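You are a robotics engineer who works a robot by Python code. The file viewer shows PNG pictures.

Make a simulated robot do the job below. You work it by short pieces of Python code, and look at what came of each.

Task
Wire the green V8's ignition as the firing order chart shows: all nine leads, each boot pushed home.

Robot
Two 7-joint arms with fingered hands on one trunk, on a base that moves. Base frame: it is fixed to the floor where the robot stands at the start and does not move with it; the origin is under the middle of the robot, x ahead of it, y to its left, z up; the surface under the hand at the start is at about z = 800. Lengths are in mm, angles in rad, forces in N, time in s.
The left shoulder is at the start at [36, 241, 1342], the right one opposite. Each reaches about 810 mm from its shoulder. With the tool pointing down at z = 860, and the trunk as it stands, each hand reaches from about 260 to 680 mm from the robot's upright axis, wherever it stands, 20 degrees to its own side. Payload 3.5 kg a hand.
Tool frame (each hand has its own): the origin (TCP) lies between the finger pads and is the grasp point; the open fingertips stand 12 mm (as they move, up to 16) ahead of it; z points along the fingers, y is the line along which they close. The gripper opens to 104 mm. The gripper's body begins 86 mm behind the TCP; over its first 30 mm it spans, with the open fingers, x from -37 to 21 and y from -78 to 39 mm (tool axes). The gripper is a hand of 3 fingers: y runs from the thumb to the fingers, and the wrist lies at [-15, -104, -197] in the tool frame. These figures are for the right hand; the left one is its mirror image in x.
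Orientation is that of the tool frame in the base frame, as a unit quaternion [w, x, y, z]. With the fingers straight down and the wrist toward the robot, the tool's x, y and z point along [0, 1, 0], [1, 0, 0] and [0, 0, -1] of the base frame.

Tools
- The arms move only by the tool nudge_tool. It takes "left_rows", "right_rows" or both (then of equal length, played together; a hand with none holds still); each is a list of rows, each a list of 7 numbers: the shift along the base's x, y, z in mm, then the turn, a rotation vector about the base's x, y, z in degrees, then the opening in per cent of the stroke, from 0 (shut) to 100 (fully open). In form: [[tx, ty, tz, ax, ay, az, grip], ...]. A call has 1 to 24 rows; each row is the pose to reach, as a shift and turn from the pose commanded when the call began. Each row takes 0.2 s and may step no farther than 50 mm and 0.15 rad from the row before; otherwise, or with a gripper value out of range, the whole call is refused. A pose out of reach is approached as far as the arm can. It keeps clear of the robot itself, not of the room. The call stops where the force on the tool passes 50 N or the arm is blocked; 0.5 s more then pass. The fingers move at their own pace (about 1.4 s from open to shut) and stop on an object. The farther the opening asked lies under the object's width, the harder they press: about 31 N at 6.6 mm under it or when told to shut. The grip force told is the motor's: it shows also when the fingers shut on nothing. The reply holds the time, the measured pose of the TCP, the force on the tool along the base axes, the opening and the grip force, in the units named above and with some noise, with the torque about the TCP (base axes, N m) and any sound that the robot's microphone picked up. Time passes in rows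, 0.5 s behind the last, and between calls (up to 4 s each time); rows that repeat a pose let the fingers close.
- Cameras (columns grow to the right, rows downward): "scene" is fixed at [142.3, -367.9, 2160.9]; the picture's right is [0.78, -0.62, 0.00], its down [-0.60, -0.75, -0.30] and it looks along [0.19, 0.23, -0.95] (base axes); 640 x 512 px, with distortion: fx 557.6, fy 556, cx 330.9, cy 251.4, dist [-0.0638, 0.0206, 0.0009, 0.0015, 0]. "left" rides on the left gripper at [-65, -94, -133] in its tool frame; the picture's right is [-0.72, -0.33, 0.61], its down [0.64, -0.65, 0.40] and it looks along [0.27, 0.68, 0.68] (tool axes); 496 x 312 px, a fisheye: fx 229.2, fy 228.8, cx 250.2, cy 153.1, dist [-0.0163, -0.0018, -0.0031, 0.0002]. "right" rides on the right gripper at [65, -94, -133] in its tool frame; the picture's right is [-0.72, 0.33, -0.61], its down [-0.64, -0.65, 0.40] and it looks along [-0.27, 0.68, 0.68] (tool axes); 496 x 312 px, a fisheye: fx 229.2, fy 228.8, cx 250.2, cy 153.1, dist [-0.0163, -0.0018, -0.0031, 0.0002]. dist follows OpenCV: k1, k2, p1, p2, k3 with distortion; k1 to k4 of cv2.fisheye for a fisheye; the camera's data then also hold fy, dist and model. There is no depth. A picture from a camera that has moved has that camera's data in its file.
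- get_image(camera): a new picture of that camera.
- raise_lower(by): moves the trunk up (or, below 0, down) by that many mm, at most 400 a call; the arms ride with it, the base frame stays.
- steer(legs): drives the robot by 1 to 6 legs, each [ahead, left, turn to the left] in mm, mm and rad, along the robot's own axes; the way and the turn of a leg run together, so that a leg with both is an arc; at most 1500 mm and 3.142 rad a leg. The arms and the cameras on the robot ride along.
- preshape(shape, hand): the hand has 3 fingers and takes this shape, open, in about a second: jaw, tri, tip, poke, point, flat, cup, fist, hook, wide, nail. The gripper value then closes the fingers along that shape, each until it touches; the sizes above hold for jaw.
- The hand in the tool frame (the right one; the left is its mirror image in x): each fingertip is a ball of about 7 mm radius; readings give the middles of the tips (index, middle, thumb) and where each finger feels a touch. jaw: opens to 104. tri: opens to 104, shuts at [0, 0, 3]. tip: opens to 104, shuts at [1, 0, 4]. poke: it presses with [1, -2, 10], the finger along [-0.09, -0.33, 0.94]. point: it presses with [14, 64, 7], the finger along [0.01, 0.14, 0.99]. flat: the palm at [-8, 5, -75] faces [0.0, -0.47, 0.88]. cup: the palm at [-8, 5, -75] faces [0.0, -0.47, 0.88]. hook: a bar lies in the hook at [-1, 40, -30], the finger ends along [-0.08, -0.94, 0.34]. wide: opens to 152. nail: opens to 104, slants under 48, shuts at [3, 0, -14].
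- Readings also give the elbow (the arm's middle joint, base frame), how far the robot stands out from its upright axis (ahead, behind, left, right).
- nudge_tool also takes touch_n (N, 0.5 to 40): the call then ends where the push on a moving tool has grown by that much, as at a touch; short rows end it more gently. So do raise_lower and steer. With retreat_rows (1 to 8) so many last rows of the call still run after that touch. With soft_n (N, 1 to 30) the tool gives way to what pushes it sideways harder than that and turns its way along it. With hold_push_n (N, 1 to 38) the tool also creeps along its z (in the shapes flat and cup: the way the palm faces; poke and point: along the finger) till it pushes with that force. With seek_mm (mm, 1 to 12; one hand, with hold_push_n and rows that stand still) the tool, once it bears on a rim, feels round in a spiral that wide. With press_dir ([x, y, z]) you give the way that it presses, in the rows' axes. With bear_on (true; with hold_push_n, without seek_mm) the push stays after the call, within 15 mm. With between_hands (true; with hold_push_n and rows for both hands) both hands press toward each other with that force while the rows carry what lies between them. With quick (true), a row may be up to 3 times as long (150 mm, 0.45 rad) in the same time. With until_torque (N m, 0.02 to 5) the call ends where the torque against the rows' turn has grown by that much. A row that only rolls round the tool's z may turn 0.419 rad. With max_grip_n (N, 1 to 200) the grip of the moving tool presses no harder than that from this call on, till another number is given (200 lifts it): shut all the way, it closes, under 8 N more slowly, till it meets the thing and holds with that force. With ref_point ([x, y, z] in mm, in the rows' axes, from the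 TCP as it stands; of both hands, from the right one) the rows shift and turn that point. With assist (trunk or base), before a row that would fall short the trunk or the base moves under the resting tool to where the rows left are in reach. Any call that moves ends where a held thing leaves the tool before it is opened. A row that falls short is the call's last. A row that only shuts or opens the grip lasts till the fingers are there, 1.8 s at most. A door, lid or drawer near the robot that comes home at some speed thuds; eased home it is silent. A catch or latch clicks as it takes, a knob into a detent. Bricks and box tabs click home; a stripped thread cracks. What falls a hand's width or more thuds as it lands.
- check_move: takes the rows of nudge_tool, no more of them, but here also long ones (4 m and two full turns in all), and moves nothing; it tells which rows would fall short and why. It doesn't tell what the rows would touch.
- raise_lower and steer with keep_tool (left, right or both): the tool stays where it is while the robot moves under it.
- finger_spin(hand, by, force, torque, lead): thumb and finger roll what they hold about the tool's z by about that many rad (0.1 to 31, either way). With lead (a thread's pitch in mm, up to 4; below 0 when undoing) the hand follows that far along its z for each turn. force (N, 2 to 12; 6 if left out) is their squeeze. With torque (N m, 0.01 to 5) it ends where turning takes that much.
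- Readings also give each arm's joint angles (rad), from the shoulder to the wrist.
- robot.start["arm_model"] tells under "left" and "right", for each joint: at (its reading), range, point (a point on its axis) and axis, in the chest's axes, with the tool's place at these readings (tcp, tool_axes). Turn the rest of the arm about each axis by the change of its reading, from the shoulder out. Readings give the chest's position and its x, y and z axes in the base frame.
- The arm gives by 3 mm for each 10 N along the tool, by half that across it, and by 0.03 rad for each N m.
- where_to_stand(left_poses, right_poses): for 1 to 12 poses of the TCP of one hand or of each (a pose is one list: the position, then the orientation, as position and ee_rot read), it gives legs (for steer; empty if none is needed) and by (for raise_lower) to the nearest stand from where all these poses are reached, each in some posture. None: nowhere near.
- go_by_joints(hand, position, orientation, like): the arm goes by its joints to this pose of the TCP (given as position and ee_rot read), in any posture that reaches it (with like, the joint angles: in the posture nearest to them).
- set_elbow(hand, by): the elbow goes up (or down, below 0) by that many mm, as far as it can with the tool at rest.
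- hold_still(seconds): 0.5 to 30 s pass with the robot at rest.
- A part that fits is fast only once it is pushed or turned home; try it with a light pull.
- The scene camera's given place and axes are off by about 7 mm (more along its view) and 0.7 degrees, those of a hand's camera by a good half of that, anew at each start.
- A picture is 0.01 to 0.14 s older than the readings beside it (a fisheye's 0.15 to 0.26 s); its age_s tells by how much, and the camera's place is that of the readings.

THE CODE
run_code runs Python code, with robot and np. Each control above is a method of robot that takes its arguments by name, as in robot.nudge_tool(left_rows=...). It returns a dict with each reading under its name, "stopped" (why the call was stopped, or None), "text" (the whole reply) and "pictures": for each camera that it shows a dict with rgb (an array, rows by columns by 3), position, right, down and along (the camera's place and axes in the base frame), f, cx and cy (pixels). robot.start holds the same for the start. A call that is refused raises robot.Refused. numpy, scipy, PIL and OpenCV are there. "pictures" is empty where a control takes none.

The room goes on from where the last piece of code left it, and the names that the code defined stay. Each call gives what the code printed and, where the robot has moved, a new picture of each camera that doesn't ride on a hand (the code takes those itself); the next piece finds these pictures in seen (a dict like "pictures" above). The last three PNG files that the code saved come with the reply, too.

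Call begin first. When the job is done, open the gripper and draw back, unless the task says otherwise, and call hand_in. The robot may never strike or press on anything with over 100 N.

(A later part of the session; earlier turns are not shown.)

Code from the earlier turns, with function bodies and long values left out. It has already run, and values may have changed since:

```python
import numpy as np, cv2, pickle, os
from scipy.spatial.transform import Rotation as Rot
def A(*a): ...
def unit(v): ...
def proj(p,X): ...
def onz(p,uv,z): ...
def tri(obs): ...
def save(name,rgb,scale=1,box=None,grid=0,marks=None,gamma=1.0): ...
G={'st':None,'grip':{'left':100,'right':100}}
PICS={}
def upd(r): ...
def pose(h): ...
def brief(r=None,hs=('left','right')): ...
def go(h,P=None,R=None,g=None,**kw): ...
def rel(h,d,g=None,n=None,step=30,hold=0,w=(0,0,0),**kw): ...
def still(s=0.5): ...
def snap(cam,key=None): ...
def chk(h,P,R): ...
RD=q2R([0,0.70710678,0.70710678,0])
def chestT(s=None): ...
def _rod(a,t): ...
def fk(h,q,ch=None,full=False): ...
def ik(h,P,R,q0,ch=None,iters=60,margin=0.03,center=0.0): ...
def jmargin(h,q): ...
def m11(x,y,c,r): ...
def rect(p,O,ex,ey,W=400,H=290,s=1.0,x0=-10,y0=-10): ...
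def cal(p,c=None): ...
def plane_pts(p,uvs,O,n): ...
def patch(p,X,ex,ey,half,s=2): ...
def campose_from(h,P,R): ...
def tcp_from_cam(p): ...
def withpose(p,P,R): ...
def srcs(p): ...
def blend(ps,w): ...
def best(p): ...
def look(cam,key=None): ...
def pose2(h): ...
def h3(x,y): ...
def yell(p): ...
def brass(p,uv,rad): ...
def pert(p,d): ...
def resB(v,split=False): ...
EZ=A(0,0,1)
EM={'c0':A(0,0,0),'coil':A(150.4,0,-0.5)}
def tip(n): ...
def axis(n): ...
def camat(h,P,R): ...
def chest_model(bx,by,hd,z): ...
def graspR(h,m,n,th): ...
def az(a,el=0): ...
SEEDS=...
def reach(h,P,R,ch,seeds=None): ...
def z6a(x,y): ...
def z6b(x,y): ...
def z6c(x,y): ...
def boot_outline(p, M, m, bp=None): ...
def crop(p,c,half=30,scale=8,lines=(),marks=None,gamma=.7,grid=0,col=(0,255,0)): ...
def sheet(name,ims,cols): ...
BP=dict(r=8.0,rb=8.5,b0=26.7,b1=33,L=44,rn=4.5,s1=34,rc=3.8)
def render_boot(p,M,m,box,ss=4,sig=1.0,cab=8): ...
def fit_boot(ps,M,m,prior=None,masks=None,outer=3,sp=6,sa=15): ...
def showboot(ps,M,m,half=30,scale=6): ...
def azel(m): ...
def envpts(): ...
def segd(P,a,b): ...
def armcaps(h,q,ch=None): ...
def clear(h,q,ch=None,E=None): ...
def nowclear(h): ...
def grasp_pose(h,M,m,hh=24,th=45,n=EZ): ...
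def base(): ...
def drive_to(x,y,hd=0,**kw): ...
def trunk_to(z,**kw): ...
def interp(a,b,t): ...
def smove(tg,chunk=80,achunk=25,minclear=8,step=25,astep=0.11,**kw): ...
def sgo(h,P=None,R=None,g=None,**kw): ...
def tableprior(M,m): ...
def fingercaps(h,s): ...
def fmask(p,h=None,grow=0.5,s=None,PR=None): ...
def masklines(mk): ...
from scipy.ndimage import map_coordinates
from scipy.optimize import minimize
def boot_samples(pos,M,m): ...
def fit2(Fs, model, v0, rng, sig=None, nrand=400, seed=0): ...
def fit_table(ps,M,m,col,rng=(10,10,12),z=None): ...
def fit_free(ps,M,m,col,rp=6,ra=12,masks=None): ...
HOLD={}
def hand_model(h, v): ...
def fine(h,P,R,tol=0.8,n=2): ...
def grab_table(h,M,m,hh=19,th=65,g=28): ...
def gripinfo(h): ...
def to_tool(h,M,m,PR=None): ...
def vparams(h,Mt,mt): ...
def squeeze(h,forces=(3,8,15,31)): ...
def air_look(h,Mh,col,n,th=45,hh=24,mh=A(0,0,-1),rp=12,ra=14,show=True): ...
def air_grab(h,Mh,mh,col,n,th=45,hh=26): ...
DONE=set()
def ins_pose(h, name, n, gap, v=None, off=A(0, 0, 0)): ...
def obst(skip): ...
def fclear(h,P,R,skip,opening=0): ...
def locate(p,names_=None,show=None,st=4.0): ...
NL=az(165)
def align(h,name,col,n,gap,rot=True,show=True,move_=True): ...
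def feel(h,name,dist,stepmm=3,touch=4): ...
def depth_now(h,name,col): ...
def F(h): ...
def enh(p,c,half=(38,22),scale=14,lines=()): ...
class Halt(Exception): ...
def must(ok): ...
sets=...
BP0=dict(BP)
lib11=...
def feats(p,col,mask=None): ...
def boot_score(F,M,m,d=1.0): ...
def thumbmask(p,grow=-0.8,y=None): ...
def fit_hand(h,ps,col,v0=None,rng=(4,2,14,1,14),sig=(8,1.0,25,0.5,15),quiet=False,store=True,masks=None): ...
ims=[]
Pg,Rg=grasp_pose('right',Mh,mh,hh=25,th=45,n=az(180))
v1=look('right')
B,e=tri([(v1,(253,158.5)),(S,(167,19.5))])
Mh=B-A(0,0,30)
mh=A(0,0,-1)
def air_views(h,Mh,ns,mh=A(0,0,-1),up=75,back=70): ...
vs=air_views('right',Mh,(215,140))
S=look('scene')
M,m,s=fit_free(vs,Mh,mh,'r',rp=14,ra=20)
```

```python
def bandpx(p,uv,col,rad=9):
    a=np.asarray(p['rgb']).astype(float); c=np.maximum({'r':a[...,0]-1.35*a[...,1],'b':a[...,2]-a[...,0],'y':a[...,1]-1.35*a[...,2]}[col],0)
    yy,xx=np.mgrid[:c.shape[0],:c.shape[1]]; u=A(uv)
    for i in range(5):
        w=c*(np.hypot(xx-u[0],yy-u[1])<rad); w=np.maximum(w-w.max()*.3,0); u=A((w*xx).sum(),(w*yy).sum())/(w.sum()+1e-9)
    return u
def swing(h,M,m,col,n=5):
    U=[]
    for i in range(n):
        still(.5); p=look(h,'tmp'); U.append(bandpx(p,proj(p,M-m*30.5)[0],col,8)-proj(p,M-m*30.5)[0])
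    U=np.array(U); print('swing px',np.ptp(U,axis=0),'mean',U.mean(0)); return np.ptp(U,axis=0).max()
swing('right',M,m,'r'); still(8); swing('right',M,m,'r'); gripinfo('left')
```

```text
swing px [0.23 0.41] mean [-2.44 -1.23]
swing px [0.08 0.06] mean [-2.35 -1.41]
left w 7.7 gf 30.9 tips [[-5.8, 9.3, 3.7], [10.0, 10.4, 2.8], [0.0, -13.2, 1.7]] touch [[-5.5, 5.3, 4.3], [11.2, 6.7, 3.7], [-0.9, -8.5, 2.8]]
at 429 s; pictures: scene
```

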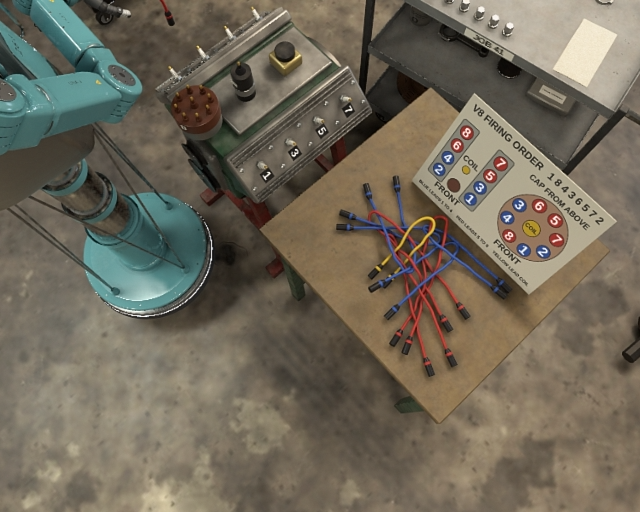

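```python
v2=look('right'); vs=[v2]+air_views('right',M,(205,),up=60,back=65)
Mh,mh,s=fit_free(vs,M,m,'r',rp=4,ra=6); print(Mh,azel(mh),s)
def air_grab(h,Mh,mh,col,n,th=45,hh=25,force=18):
    Pg,Rg=grasp_pose(h,Mh,mh,hh=hh,th=th,n=n); nn=unit(n-mh*(mh@n))
    must(sgo(h,Pg+nn*55,Rg,g=32)); go(h,Pg+nn*25,Rg); fine(h,Pg+nn*25,Rg); rel(h,Pg-pose2(h)[0],n=3,hold=1); fine(h,Pg,Rg,tol=0.6)
    still(.5); v0=look(h); print('expected',vparams(h,*to_tool(h,Mh,mh,(v0['P'],v0['R']))))
    must(squeeze(h,(4,force))); still(.5); v=look(h)
    M,m,vv=fit_hand(h,[v],col,v0=(hh,0,th,0,0),rng=(4,2,8,1,6),sig=(6,1.2,10,.5,5))
    return M,m,v,v0
M,m,v,v0=air_grab('right',Mh,mh,'r',az(180))
sheet('a.png',showboot([v0],Mh,mh,40,7)+showboot([v],M,m,40,7),2)
```

```text
[ 412.71  617.92 1022.57] (274.5, -88.9) 34.99410400712302
expected [25.05  1.56 44.93  0.2  -0.19]
4 right w 9.9 gf 4.1 tips [[0.7, 14.6, 4.7], [-7.8, -2.8, -53.6], [-0.4, -12.8, 3.3]] touch [[1.1, 8.3, 3.7], None, [0.6, -7.3, 3.4]]
18 right w 11.2 gf 8.2 tips [[0.0, 12.8, 3.9], [-8.2, -2.5, -56.9], [0.0, -12.1, 2.9]] touch [[1.1, 8.8, 2.6], None, [0.7, -7.0, 2.0]]
right in hand: hh,off,theta,y,yaw [25.69 -0.17 44.6   0.34 -0.28] score 30.9 touch [[1.4, 9.1, 3.2], None, [1.0, -6.7, 3.1]]
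at 442 s; pictures: scene, a.png
```

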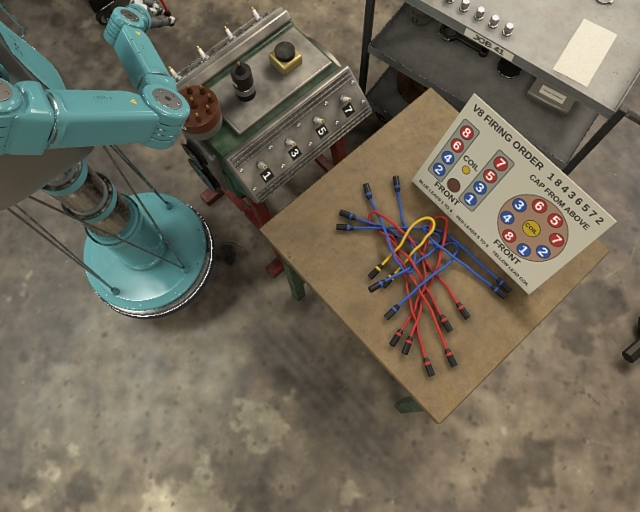

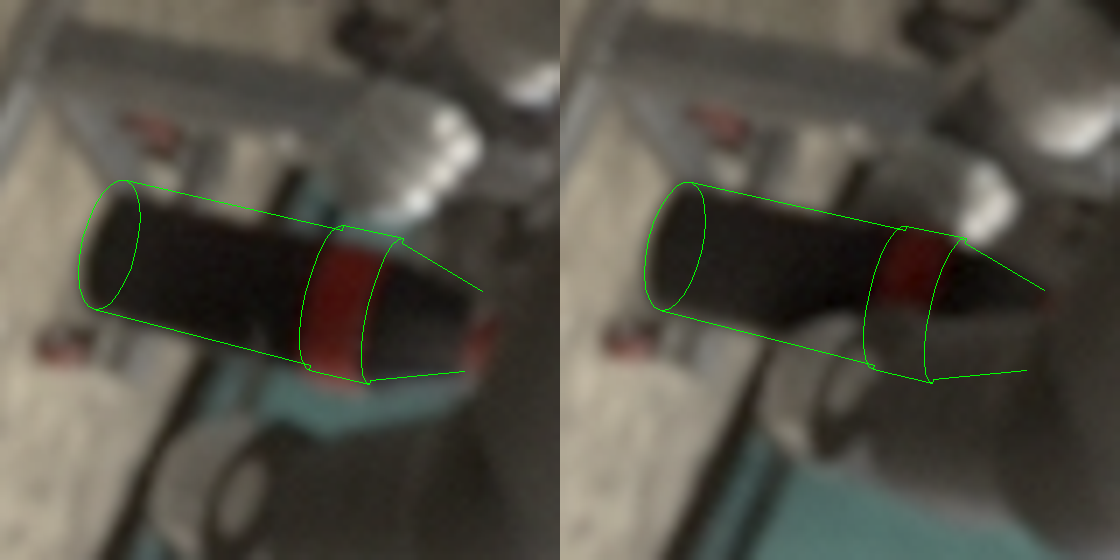

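```python
def align(h,name,col,n,gap,rot=True,move_=True):
    still(.5); v=look(h); M,m,vv=fit_hand(h,[v],col,rng=(3,2,8,1,5),sig=(6,1.2,10,.5,3))
    Xc,ob,rs=locate(v); ax=axis(name); off=Xc(name)-tip(name); e=M-Xc(name)
    print('engine off',off,'n',len(ob),'target res',rs.get(name),'| lateral',e-ax*(e@ax),'gap %.1f'%(e@ax),'tilt %.1f'%np.degrees(np.arccos(-m@ax)))
    P,R=ins_pose(h,name,n,gap,off=off)
    w=np.degrees(Rot.from_matrix(R@v['R'].T).as_rotvec())
    if not rot: w=w*0; P=v['P']+Xc(name)+ax*gap-M
    im=crop(v,(proj(v,M)[0]+proj(v,tip(name))[0])/2,(50,32),7,boot_outline(v,M,m)+[proj(v,[M-m*30,M+m*30])],marks=[(*u,k) for k,u in ob.items()]+[(*proj(v,Xc(name))[0],'')],gamma=.6)
    if move_: rel(h,P-v['P'],w=w,step=8,hold=1)
    return im
def depth_now(h,name,col):
    still(.5); v=look(h); M,m,vv=fit_hand(h,[v],col,rng=(4,2,8,1,5),sig=(6,1.2,10,.5,3))
    Xc,ob,rs=locate(v,[k for k in EM if k!=name]); ax=axis(name); e=M-Xc(name)
    print('engine off',Xc(name)-tip(name),'n',len(ob),'| lateral',e-ax*(e@ax),'gap %.1f'%(e@ax),'tilt %.1f'%np.degrees(np.arccos(-m@ax)),'F',G['st'].get(h+'_mean force'))
    return crop(v,proj(v,M)[0],(50,32),7,boot_outline(v,M,m),marks=[(*u,k) for k,u in ob.items()]+[(*proj(v,Xc(name)-ax*s)[0],'') for s in (0,10,20)],gamma=.6)
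gripinfo('right')
P,R=ins_pose('right','c6',NL,60)
must(smove({'right':(P,R),'left':(A(400,600,1620),None)},step=15)); gripinfo('right')
P,R=ins_pose('right','c6',NL,25); go('right',P,R,step=12)
im1=align('right','c6','r',NL,12); im2=align('right','c6','r',NL,10,rot=False)
feel('right','c6',24,stepmm=2,touch=3)
im3=depth_now('right','c6','r'); sheet('a.png',[im2,im3],2)
```

```text
right w 10.0 gf 8.0 tips [[0.4, 14.4, 3.3], [-7.7, -2.6, -58.3], [-0.2, -12.5, 3.8]] touch [[1.4, 9.1, 3.2], None, [1.0, -6.7, 3.1]]
right w 10.1 gf 8.7 tips [[0.4, 14.4, 3.3], [-7.7, -2.6, -58.3], [0.1, -11.8, 3.0]] touch [[0.9, 8.5, 2.4], None, [0.2, -7.0, 2.8]]
right in hand: hh,off,theta,y,yaw [25.36  0.04 44.39  0.35 -1.18] score 31.7 touch [[0.0, 9.1, 3.8], None, [1.6, -6.7, 3.5]] 
engine off [ 1.66 -0.32  0.24] n 11 target res [-0.6, -0.0] | lateral [-2.53  1.44  0.  ] gap 25.1 tilt 0.9
right in hand: hh,off,theta,y,yaw [25.68 -0.32 45.52  0.26 -1.28] score 32.2 touch [[0.7, 9.1, 2.6], None, [0.7, -7.4, 3.4]] 
engine off [ 1.22 -0.54  0.98] n 11 target res [0.2, 0.2] | lateral [-1.04 -0.34  0.  ] gap 10.3 tilt 1.3
cmd 2 went 0.5 Fax -0.0 Flat [0.02 0.14 0.  ]  10.1
cmd 4 went 3.1 Fax -0.3 Flat [-0.21  0.16  0.  ]  10.1
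cmd 6 went 4.8 Fax -0.1 Flat [ 0.2  -0.15  0.  ]  10.1
cmd 8 went 7.2 Fax 0.1 Flat [-0.15  0.    0.  ]  10.1
cmd 10 went 9.3 Fax -0.4 Flat [0.12 0.34 0.  ]  10.1
cmd 12 went 11.4 Fax -0.2 Flat [-0.04  0.29  0.  ]  10.1
cmd 14 went 12.7 Fax 0.2 Flat [ 0.15 -0.02  0.  ]  10.1
cmd 16 went 14.1 Fax -0.1 Flat [0.23 0.   0.  ]  10.1
cmd 18 went 16.3 Fax 1.9 Flat [ 0.   -0.03  0.  ]  10.0
STOPPED: stopped in row 3 (right hand): the force on the tool changed by as much as was asked; the commanded pose now lies on the row's line, as far along as the tool got
cmd 20 went 16.8 Fax 4.0 Flat [0.84 0.64 0.  ]  10.0
right in hand: hh,off,theta,y,yaw [25.26  0.08 43.75  0.38 -0.8 ] score 30.8 touch [[1.3, 8.1, 2.8], None, [0.9, -7.9, 3.2]] 
engine off [ 1.   -0.6   1.67] n 9 | lateral [2.15 0.88 0.  ] gap -7.7 tilt 0.7 F [0.27, -0.66, 2.31]
at 461 s; pictures: scene, a.png
```

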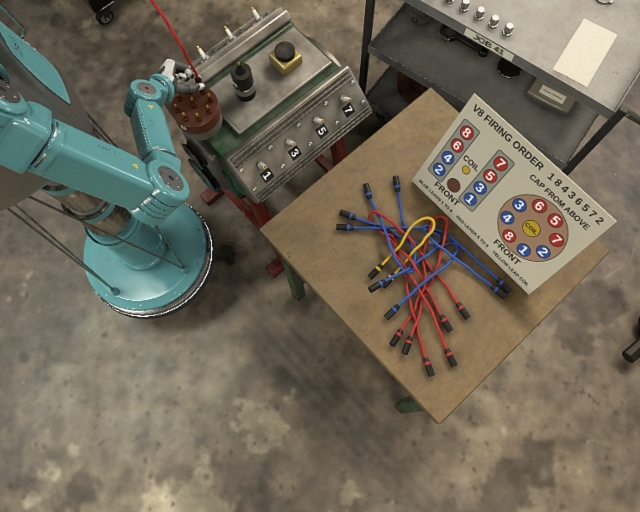

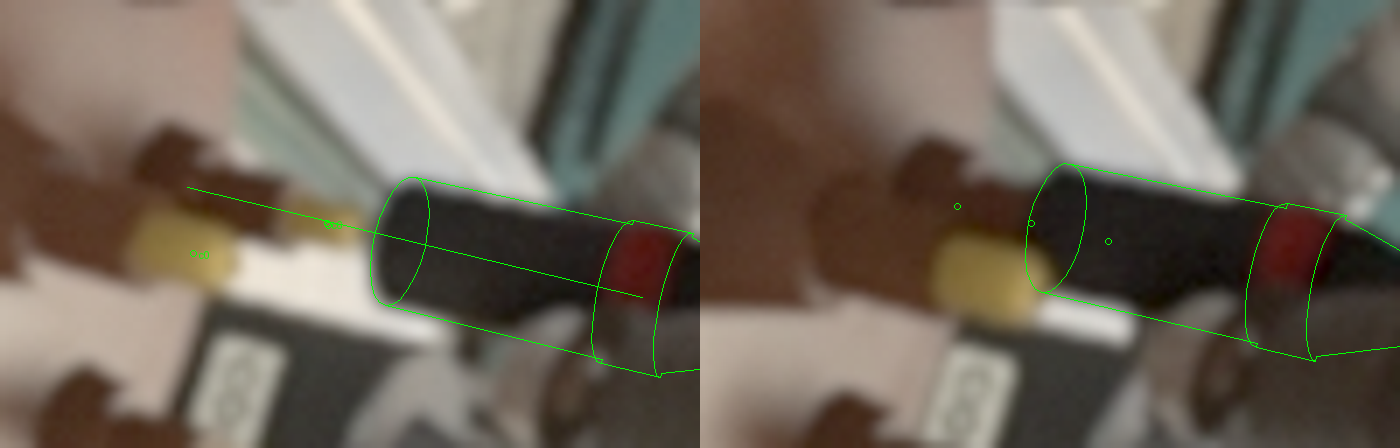

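```python
rel('right',(0,0,1)); squeeze('right',(20,)); still(1); gripinfo('right')
p0=pose2('right')[0]
r=upd(robot.nudge_tool(right_rows=[[0,0,0,0,0,0,0]]*5,hold_push_n=10,seek_mm=2,press_dir=[0,0,-1])); print(r['text'][:1500]); print(pose2('right')[0]-p0)
im3=depth_now('right','c6','r'); sheet('a.png',[im3],1)
```

```text
20 right w 12.0 gf 8.7 tips [[0.7, 12.2, 4.1], [-8.6, -2.1, -58.7], [1.1, -13.2, 3.2]] touch [[2.5, 7.8, 3.1], None, [2.7, -8.2, 2.0]]
right w 10.9 gf 9.3 tips [[1.2, 12.4, 3.2], [-8.6, -2.1, -58.7], [1.1, -13.2, 3.2]] touch [[2.3, 7.4, 3.4], None, [1.8, -8.5, 2.2]]
time_s: 479.8
left_position: [400.0, 599.0, 1618.4]
left_ee_rot: [0.379, 0.595, 0.599, -0.378]
left_contact_force: [0.6, 0.2, -0.9]
left_mean force: [-0.06, -0.18, -0.77]
left_wrist_torque: [0.01, 0.0, 0.02]
left_grip_width: 7.4
left_grip_force: 30.7
left_shape: jaw
left_fingertips: [[-6.9, 8.9, 4.0], [9.4, 9.5, 2.9], [-0.4, -13.8, 3.0]]
left_touch: [[-7.8, 6.0, 4.2], [9.4, 5.1, 3.9], [-1.0, -8.7, 2.8]]
left_joint angles: [1.349, 0.543, -0.34, 1.972, 1.339, -1.52, 1.576]
left_elbow: [260.0, 902.9, 1434.8]
right_position: [377.1, 456.9, 985.6]
right_ee_rot: [0.376, 0.135, 0.916, -0.04]
right_contact_force: [1.4, -0.4, 5.2]
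right_mean force: [0.07, -1.75, 5.33]
right_wrist_torque: [-0.05, -0.01, 0.04]
right_grip_width: 9.2
right_grip_force: 19.8
right_shape: tip
right_fingertips: [[0.8, 12.6, 4.2], [-8.6, -2.1, -58.7], [0.5, -12.0, 3.4]]
right_touch: [[1.1, 8.1, 2.6], -, [2.1, -6.8, 3.2]]
right_joint angles: [0.457, 0.539, -1.388, 1.728, -0.398, -0.702, 0.25]
right_elbow: [126.2, 141.4, 1226.2]
right joints allow a turn about the tool's z of: [1.571, -2.967]
the right tool went since the first touch: [1.0, -0.2, -4.7]
trunk travel left (down, up): [-565.0, 189.0]
robot x, y, heading: [-25.8, 513.3, 0.008]
stands out: [475.0, 240.0, 461.0, 437.0]
chest position: [-20.1, 512.6, 1472.1]
chest axes: [[0.9999, 0.0073, -0.0093], [-0.0073, 1.0, 0.0002], [0.0093, -0.0001, 1.0]]
[-0.04  0.38 -6.43]
right in hand: hh,off,theta,y,yaw [24.75  1.17 43.38  0.55 -2.54] score 27.8 touch [[1.5, 7.7, 3.5], None, [2.1, -6.9, 3.7]] 
engine off [0.34 0.18 1.62] n 7 | lateral [2.19 0.79 0.  ] gap -12.4 tilt 1.4 F [0.89, -1.23, 5.66]
at 481 s; pictures: scene, a.png
```

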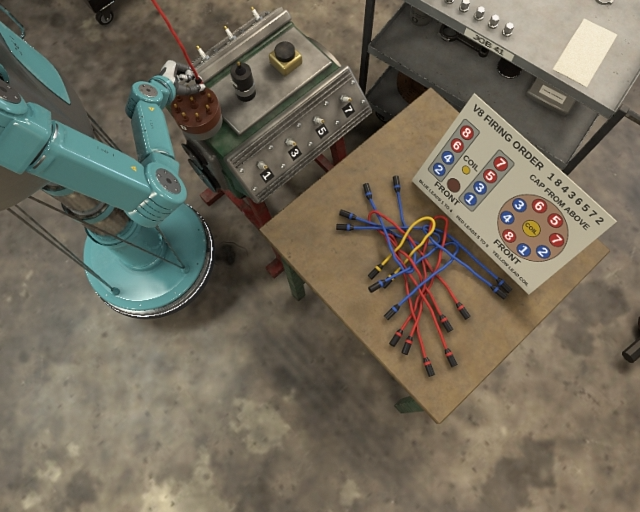

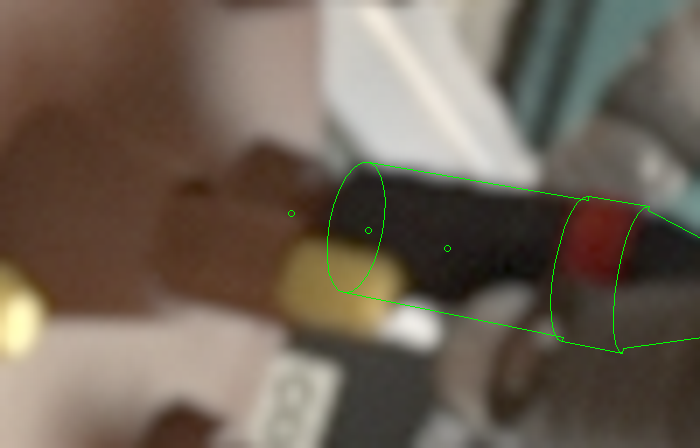

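```python
def push(h,name,steps=14,fmax=24,stepmm=1.0):
    ax=axis(name); p0=pose2(h)[0]
    for i in range(steps):
        Fl=F(h)-ax*(F(h)@ax); lat=Fl*0.15 if np.linalg.norm(Fl)>1.5 else Fl*0
        r=rel(h,-ax*stepmm+lat,n=1,hold=2); f=F(h); tc=r.get(h+'_touch')
        print('%2d went %.1f Fax %.1f Flat'%(i+1,(p0-pose2(h)[0])@ax,f@ax),(f-ax*(f@ax)).round(1),r.get('heard',''),'w',r[h+'_grip_width'],r[h+'_grip_force'],tc)
        if r['stopped'] or f@ax>fmax or r.get('heard'): break
push('right','c6')
im3=depth_now('right','c6','r'); sheet('a.png',[im3],1)
```

```text
1 went 0.3 Fax 6.9 Flat [-0.8 -1.1  0. ]  w 9.2 19.6 [[2.0, 8.0, 3.3], None, [2.2, -6.7, 3.1]]
 2 went 0.8 Fax 8.7 Flat [ 0.5 -1.2  0. ]  w 9.2 19.9 [[1.8, 8.1, 3.0], None, [1.3, -6.7, 2.5]]
 3 went 1.7 Fax 10.6 Flat [-0.3 -2.1  0. ]  w 9.2 19.9 [[2.7, 8.3, 3.5], None, [2.2, -6.7, 3.0]]
 4 went 2.2 Fax 10.5 Flat [ 0.3 -2.   0. ]  w 9.2 19.9 [[2.5, 7.7, 2.9], None, [1.2, -7.1, 2.9]]
 5 went 2.9 Fax 14.2 Flat [-0.3 -1.7  0. ]  w 9.2 20.0 [[0.8, 8.2, 3.2], None, [1.0, -7.2, 2.5]]
 6 went 3.3 Fax 14.4 Flat [ 0.  -1.5  0. ]  w 9.2 20.1 [[2.1, 8.0, 2.6], None, [1.0, -6.1, 2.8]]
 7 went 3.8 Fax 15.7 Flat [ 0.  -0.6  0. ]  w 9.8 20.4 [[1.1, 8.3, 3.1], None, [0.9, -6.5, 1.8]]
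 8 went 6.6 Fax 12.8 Flat [ 0.2 -1.5  0. ] snap w 9.8 19.7 [[1.4, 7.4, 2.9], None, [0.3, -6.6, 2.1]]
right in hand: hh,off,theta,y,yaw [24.24  1.15 47.61  0.56 -3.04] score 23.2 touch [[1.4, 7.2, 3.1], None, [1.8, -6.4, 1.5]] 
engine off [ 2.07 -1.19  1.29] n 7 | lateral [1.16 0.64 0.  ] gap -17.3 tilt 3.2 F [-0.66, -1.63, 11.69]
at 487 s; pictures: scene, a.png
```

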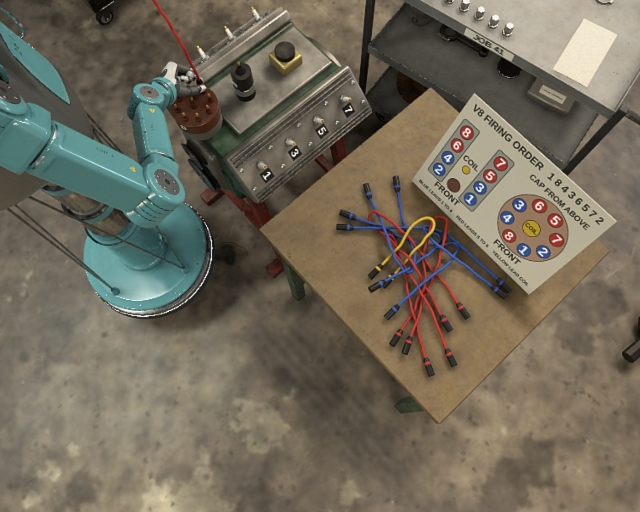

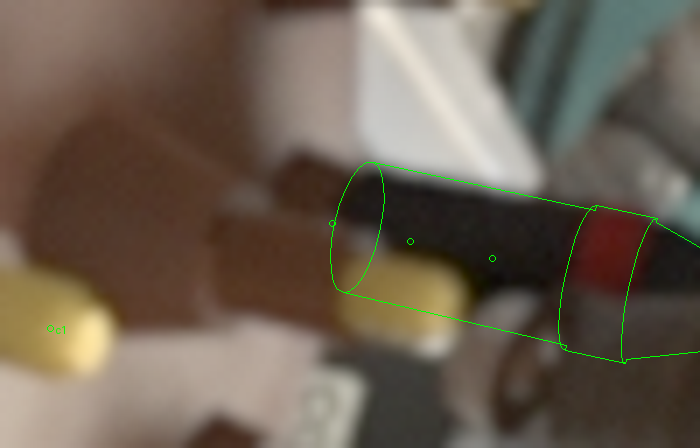

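```python
push('right','c6',steps=2,fmax=17)
def unload(h,name):
    ax=axis(name)
    for i in range(4):
        f=F(h)
        if abs(f@ax)<2: break
        rel(h,ax*np.clip((f@ax)*0.35,-5,5),hold=2)
def tug(h,name):
    ax=axis(name); unload(h,name); p0=pose2(h)[0]
    rel(h,ax*2.2,hold=2); print('tug: force %.1f moved %.1f'%(F(h)@ax,(pose2(h)[0]-p0)@ax),G['st'].get('heard','')); rel(h,-ax*2.2,hold=1)
def release(h,name,back=45,g=23):
    rel(h,(0,0,0),g=g,hold=1,max_grip_n=200); P,R=pose2(h); ax=axis(name); n=unit(-R[:,2]+ax*(R[:,2]@ax))
    print('open',G['st'].get(h+'_touch'),F(h))
    r=rel(h,(n+ax*0.7)*back*0.35,n=3,touch_n=5); r=rel(h,(n+ax*0.7)*back*0.65,n=3,touch_n=5); return r
tug('right','c6'); release('right','c6'); DONE.add('c6'); still(.5)
v=look('right'); save('r.png',v['rgb'],6,(90,110,290,270),marks=[proj(v,tip('c6')-EZ*s)[0] for s in (0,10,19)])
```

```text
1 went 0.5 Fax 13.9 Flat [-0.1 -1.   0. ]  w 9.9 20.3 [[1.1, 7.7, 2.9], None, [1.9, -7.6, 2.1]]
 2 went 0.3 Fax 16.9 Flat [-1.4 -2.1  0. ]  w 10.4 20.3 [[1.2, 7.7, 2.7], None, [1.2, -7.1, 2.2]]
tug: force -3.2 moved 1.2 
open None [-0.12  0.14 -0.24]
at 497 s; pictures: scene, r.png
```

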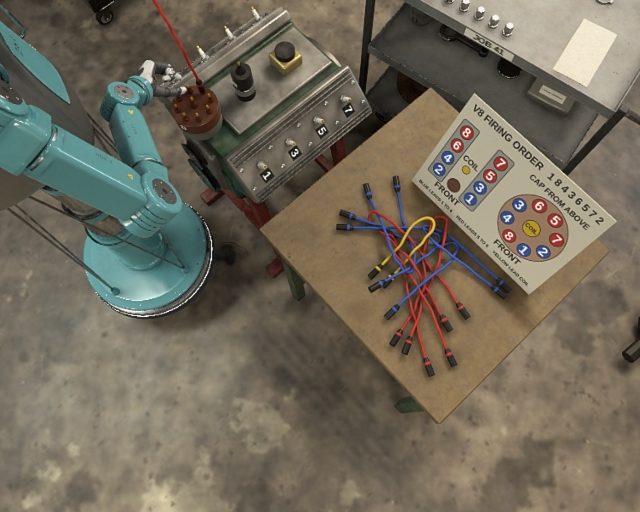

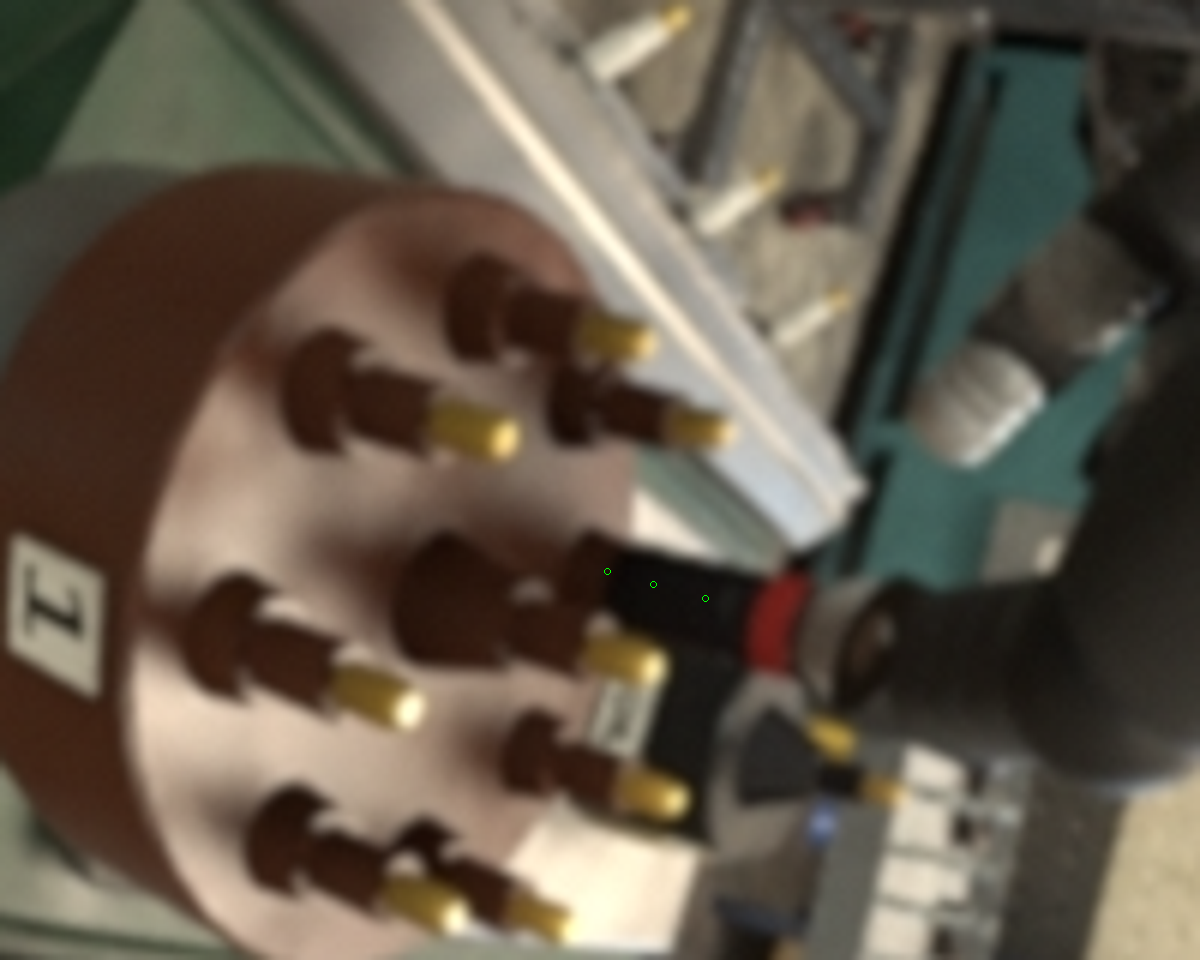

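```python
DEPTH=17.5
def cableR(h,t,n):
    # cable along t (index side toward t), hand coming from n
    return graspR(h,t,n,90)
must(sgo('right',A(300,380,1150),None))
upd(robot.preshape(shape='jaw',hand='right')); G['grip']['right']=45
Rc=cableR('right',EZ,az(250))
for P in [(330,400,1330),(400,430,1330)]: print(reach('right',A(P),Rc,chestT(),[A(G['st']['right_joint angles'])]+SEEDS))
must(sgo('right',A(400,380,1200),RD))
must(sgo('right',A(430,400,1300),Rc)); still(1); c1=look('right'); brief()
save('r.png',c1['rgb'],3,grid=20)
```

```text
off right 7.0 mm 0.1 deg
ABORT ['right hand out of reach, approached as far as the arm can: row 3 (row 3: joint 4 at its end (1 is at the shoulder); short by 5.0 mm and 0.0 rad)']
Traceback (most recent call last):
  File "code75", line 6, in <module>
    must(sgo('right',A(300,380,1150),None))
    ~~~~^^^^^^^^^^^^^^^^^^^^^^^^^^^^^^^^^^^
  File "code65", line 5, in must
    if ok is False or (isinstance(ok,dict) and ok.get('stopped')): raise Halt('stopped')
                                                                   ^^^^^^^^^^^^^^^^^^^^^
Halt: stopped
at 500 s; pictures: scene
```

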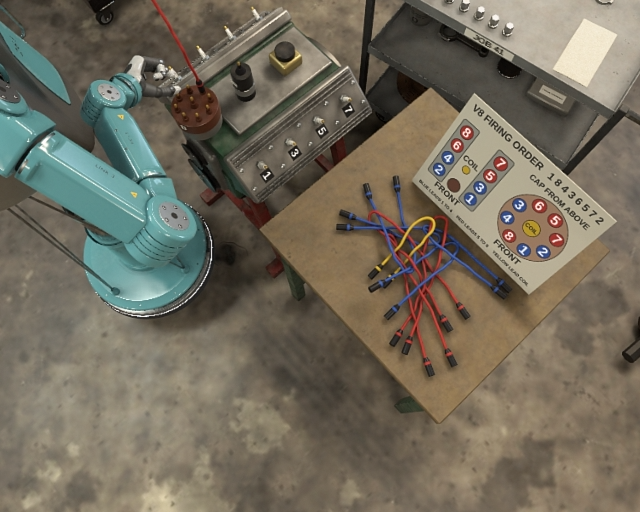

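```python
def pathok(h,way,ch=None,q=None,start=None,verbose=True,E=None):
    q=A(G['st'][h+'_joint angles']) if q is None else q; a=start or pose2(h); ch=ch or chestT(); mg=9; cl=999
    for j,(P,R) in enumerate(way):
        b=(a[0] if P is None else A(P),a[1] if R is None else R)
        n=max(1,int(np.linalg.norm(b[0]-a[0])/35),int(np.linalg.norm(Rot.from_matrix(b[1]@a[1].T).as_rotvec())/0.2))
        for i in range(n):
            p,r=interp(a,b,(i+1)/n); q,e,ae=ik(h,p,r,q,ch,iters=22,center=0.1,margin=0.02)
            if e>2 or ae>0.02:
                if verbose: print(h,'path fails in leg',j,'at',p,'q',q,round(e,1),round(ae,2))
                return None
            mg=min(mg,jmargin(h,q).min()); cl=min(cl,min(clear(h,q,ch,E).values()))
        a=b
    if verbose: print(h,'path ok: margin %.2f clearance %d'%(mg,cl),'q',q)
    return q,mg,cl
def via(h,way,**kw):
    r=pathok(h,way)
    if r is None or r[2]<8: raise Halt('no path')
    for P,R in way: must(sgo(h,P,R,**kw))
Rc=cableR('right',EZ,az(250))
upd(robot.preshape(shape='jaw',hand='right')); G['grip']['right']=45
via('right',[(A(330,350,1090),None),(A(440,320,1120),RD),(A(450,400,1300),Rc)]); still(1); c1=look('right'); brief()
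save('r.png',c1['rgb'],3,grid=20)
```

```text
right path ok: margin 0.22 clearance 155 q [ 0.06  0.52 -0.28  2.1   0.71 -0.38  1.43]
  off right 4.8 mm 0.3 deg
L [ 400.8  598.9 1617.8] F [-0.6, 0.2, -1.0] T [-0.03, 0.01, 0.02] w 7.8 gf 31.0 q [1.351, 0.543, -0.34, 1.97, 1.339, -1.522, 1.576]
R [ 449.7  399.  1298.8] F [0.3, 0.1, -0.7] T [-0.02, -0.01, 0.01] w 47.5 gf 0.1 q [0.056, 0.511, -0.276, 2.096, 0.723, -0.375, 1.41]
  t 514.4 stopped None base [-25.8, 513.3, 0.008] chest [-19.3, 512.6, 1470.4] {'left_mean force': [0.08, -0.21, -0.65], 'left_touch': [[-5.8, 6.3, 3.5], [10.0, 8.0, 5.4], [0.3, -8.3, 2.4]], 'right_mean force': [-0.1, 0.09, 0.25]}
at 514 s; pictures: scene, r.png
```

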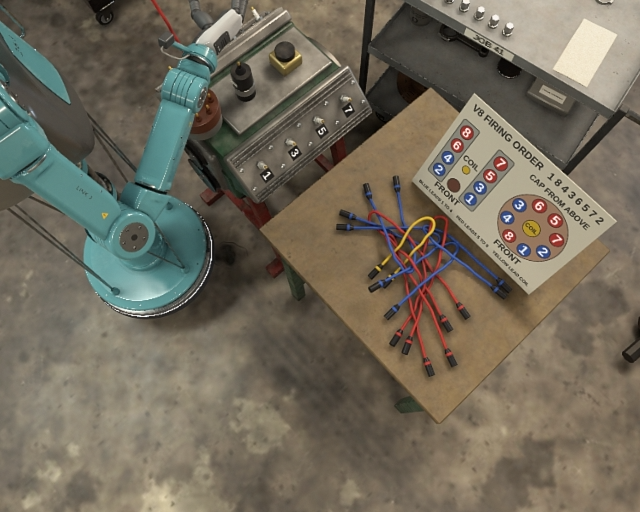

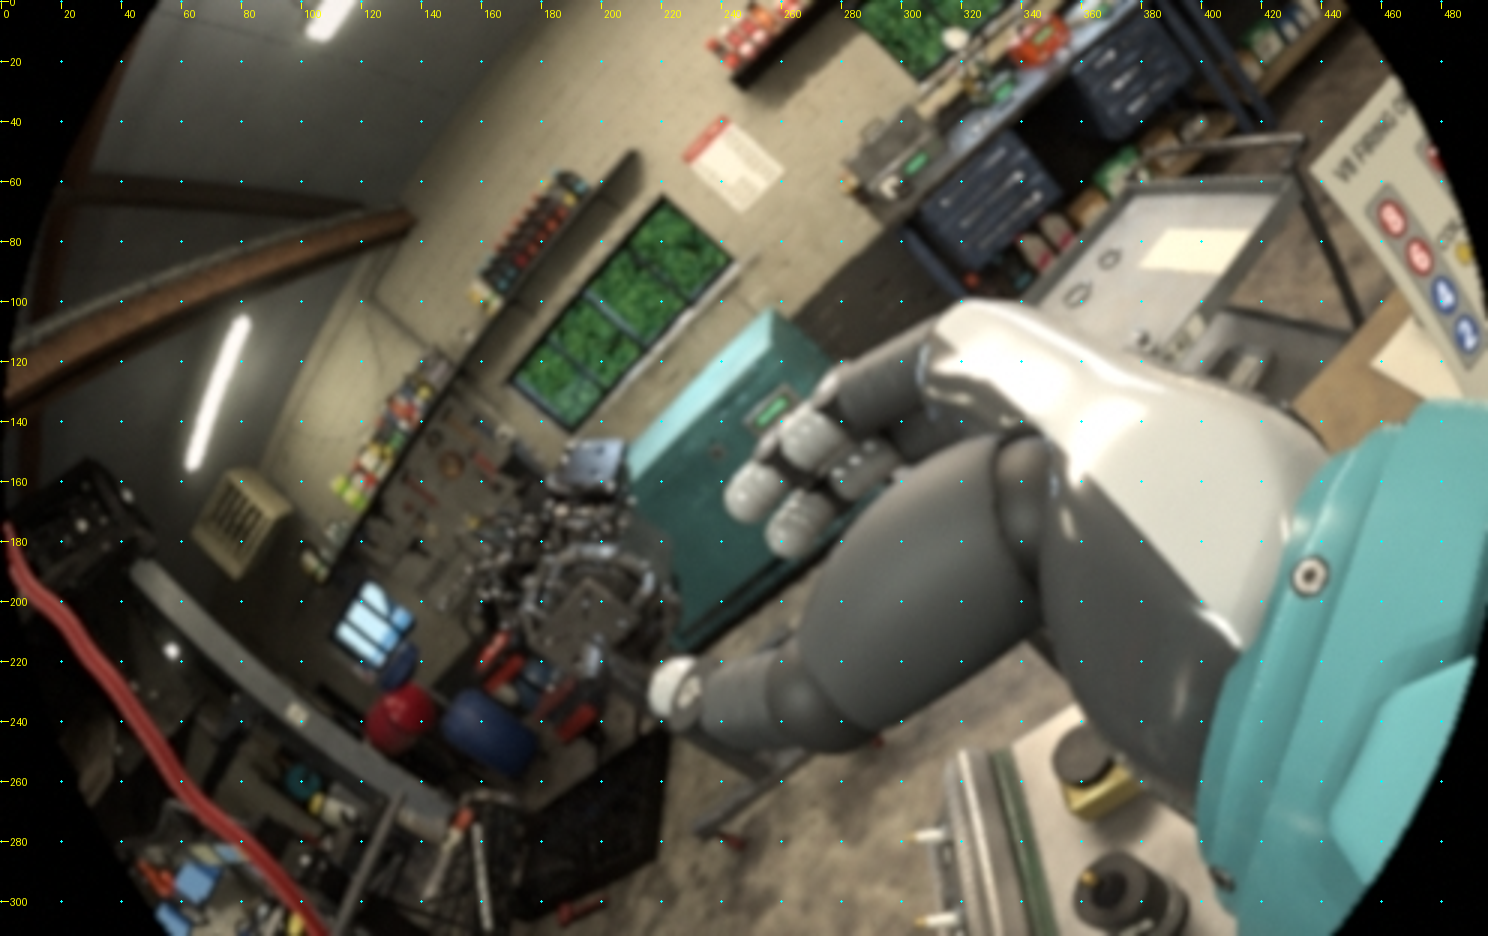

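```python
lib12=r'''
def colmap(p,col):
    a=cv2.GaussianBlur(np.asarray(p['rgb']).astype(np.float32),(0,0),0.7); R_,G_,B_=a[...,0],a[...,1],a[...,2]
    c={'r':R_-1.45*np.maximum(G_,B_),'b':B_-1.15*np.maximum(R_,G_*0.9),'y':np.minimum(G_-1.5*B_,R_-0.95*G_+20)}[col]/(a.max(2)+25)
    return np.clip((c-0.03)/0.15,0,1)
def vox(ps,X,col):
    s=np.ones(len(X))
    for p in ps:
        if '_c'+col not in p: p['_c'+col]=colmap(p,col)
        uv=proj(p,X); s=s*map_coordinates(p['_c'+col],uv[:,::-1].T,order=1,mode='constant')
    return s
def cable_z(ps,z,c,rad,col):
    g=np.arange(-rad,rad,1.5); X=np.stack(np.meshgrid(c[0]+g,c[1]+g,[z]),-1).reshape(-1,3); s=vox(ps,X,col)
    sm=cv2.GaussianBlur(s.reshape(len(g),len(g)),(0,0),2).ravel(); i=sm.argmax(); w=s*(np.linalg.norm(X-X[i],axis=1)<14)
    return (X*w[:,None]).sum(0)/(w.sum()+1e-9),sm[i]
def cable_near(ps,X0,col,rad=14):
    g=np.arange(-rad,rad+.1,1.0); D=np.stack(np.meshgrid(g,g,g),-1).reshape(-1,3); D=D[np.linalg.norm(D,axis=1)<=rad]; c=A(X0)
    for it in range(3):
        X=c+D; s=vox(ps,X,col)**2; mu=(X*s[:,None]).sum(0)/s.sum(); C=((X-mu).T*s)@(X-mu)/s.sum(); ev,V=np.linalg.eigh(C); t=V[:,2]
        c=mu+t*((A(X0)-mu)@t)
    return c,t,np.sqrt(ev)
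'''
open('lib12.py','w').write(lib12); exec(lib12)
must(sgo('left',A(500,580,1570),None,step=15)); still(1.5); c1=look('right')
Rc=cableR('right',EZ,az(275))
via('right',[(A(500,410,1340),Rc)]); still(1); c2=look('right')
Z=[cable_z([c1,c2],z,(440,540),130,'r') for z in range(1240,1460,30)]
for x,s in Z: print(x,round(s,2))
mk=lambda p:np.array(save(None,p['rgb'],1.7,marks=proj(p,[x for x,s in Z])))
sheet('r.png',[mk(c1),mk(c2)],2)
```

```text
right path ok: margin 0.61 clearance 310 q [ 1.41  0.92 -1.81  1.62  0.79  0.45  2.17]
[ 413.91  557.21 1240.  ] 0.8
[ 419.34  657.42 1270.  ] 0.99
[ 437.39  628.8  1300.  ] 0.94
[ 446.67  609.77 1330.  ] 0.88
[ 463.14  608.12 1360.  ] 0.93
[ 493.13  633.42 1390.  ] 0.99
[ 482.53  591.8  1420.  ] 0.93
[ 488.15  595.83 1450.  ] 0.83
at 522 s; pictures: scene, r.png
```

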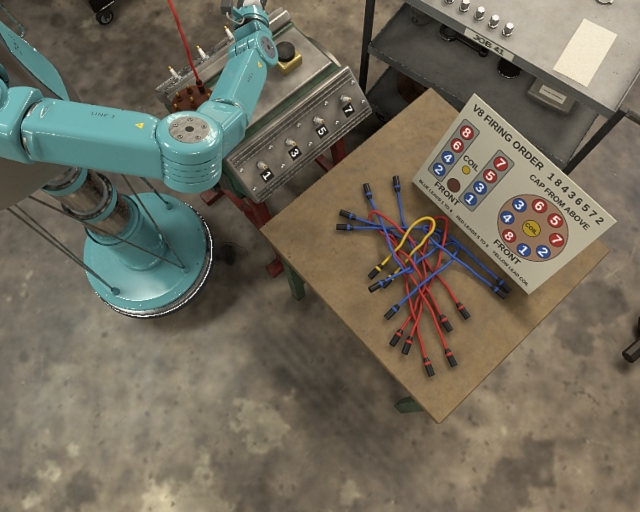

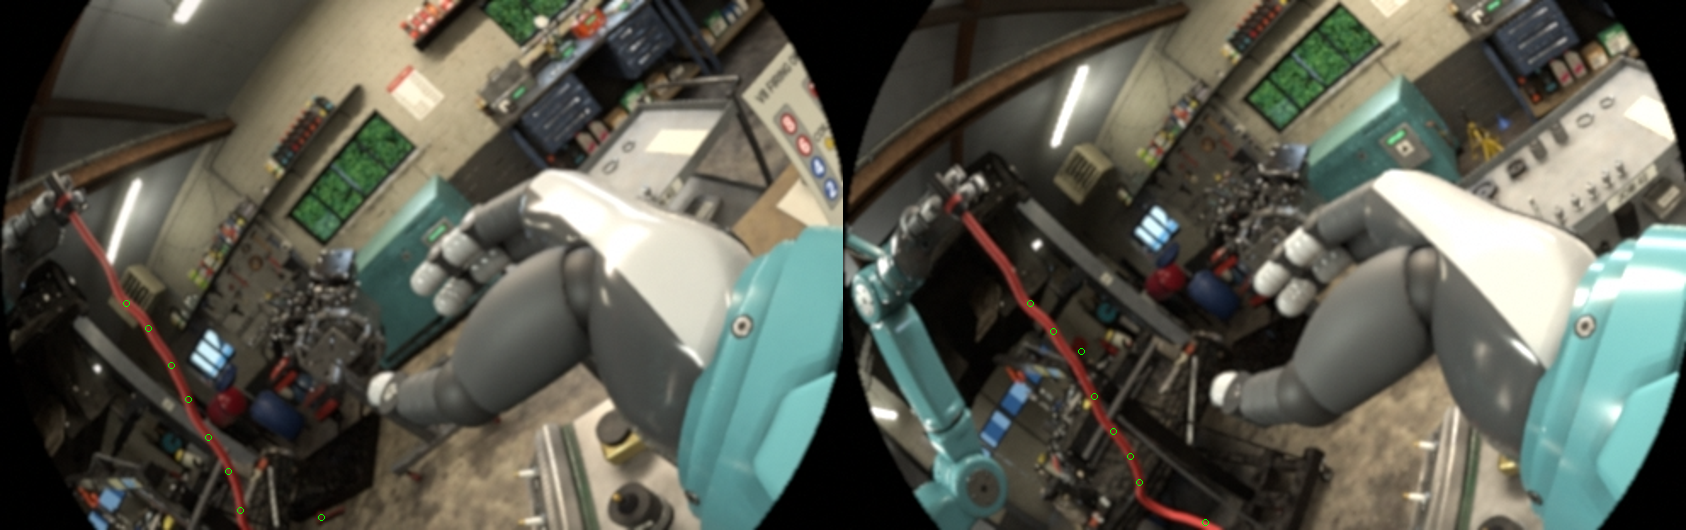

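```python
def cable_grab(h,X0,t0,n,col,force=15,depth=2.3,views=None):
    t=unit(t0); R=cableR(h,t,n); nn=-R[:,2]; y=R[:,1]
    if views is None:
        via(h,[(X0+nn*55-y*45-t*25,R)]); still(.5); a=look(h)
        go(h,X0+nn*50+y*45-t*25,R); still(.5); b=look(h); views=[a,b]
    X,t2,ev=cable_near(views,X0,col); t2=t2*np.sign(t2@t); print('cable',X,t2,ev)
    ims=[crop(p,proj(p,X)[0],40,5,[proj(p,[X-t2*15,X+t2*15])]) for p in views]
    R=cableR(h,t2,n); nn=-R[:,2]; sx=1 if h=='right' else -1; P=X-R@A(-1.5*sx,0,depth)
    go(h,P+nn*40,R,g=32); fine(h,P+nn*25,R); rel(h,P-pose2(h)[0],n=3,hold=1); fine(h,P,R,tol=0.6)
    ok=squeeze(h,(4,force)); still(.5); gripinfo(h); v=look(h); ims.append(crop(v,proj(v,X)[0],40,5)); sheet('a.png',ims,3)
    return ok
cable_grab('right',A(468,604,1372),A(35,-18,90),az(255),'r')
```

```text
right path ok: margin 0.24 clearance 278 q [ 0.23  0.06 -0.57  2.27  0.17 -1.02  2.  ]
  off right 4.3 mm 0.5 deg
cable [ 464.21  592.87 1366.09] [ 0.13 -0.5   0.86] [1.99 6.17 6.75]
4 right w 0.0 gf 4.0 tips [[5.1, 3.4, 4.9], [-11.4, 2.5, 3.9], [-0.9, -6.9, 4.3]] touch None
15 right w 0.0 gf 15.2 tips [[3.6, 3.9, 4.5], [-11.1, -0.5, 2.6], [-1.9, -4.9, 2.4]] touch None
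right w 0.0 gf 15.5 tips [[3.6, 3.9, 4.5], [-11.1, -0.5, 2.6], [-1.0, -3.8, 3.1]] touch None
at 535 s; pictures: scene, a.png
```

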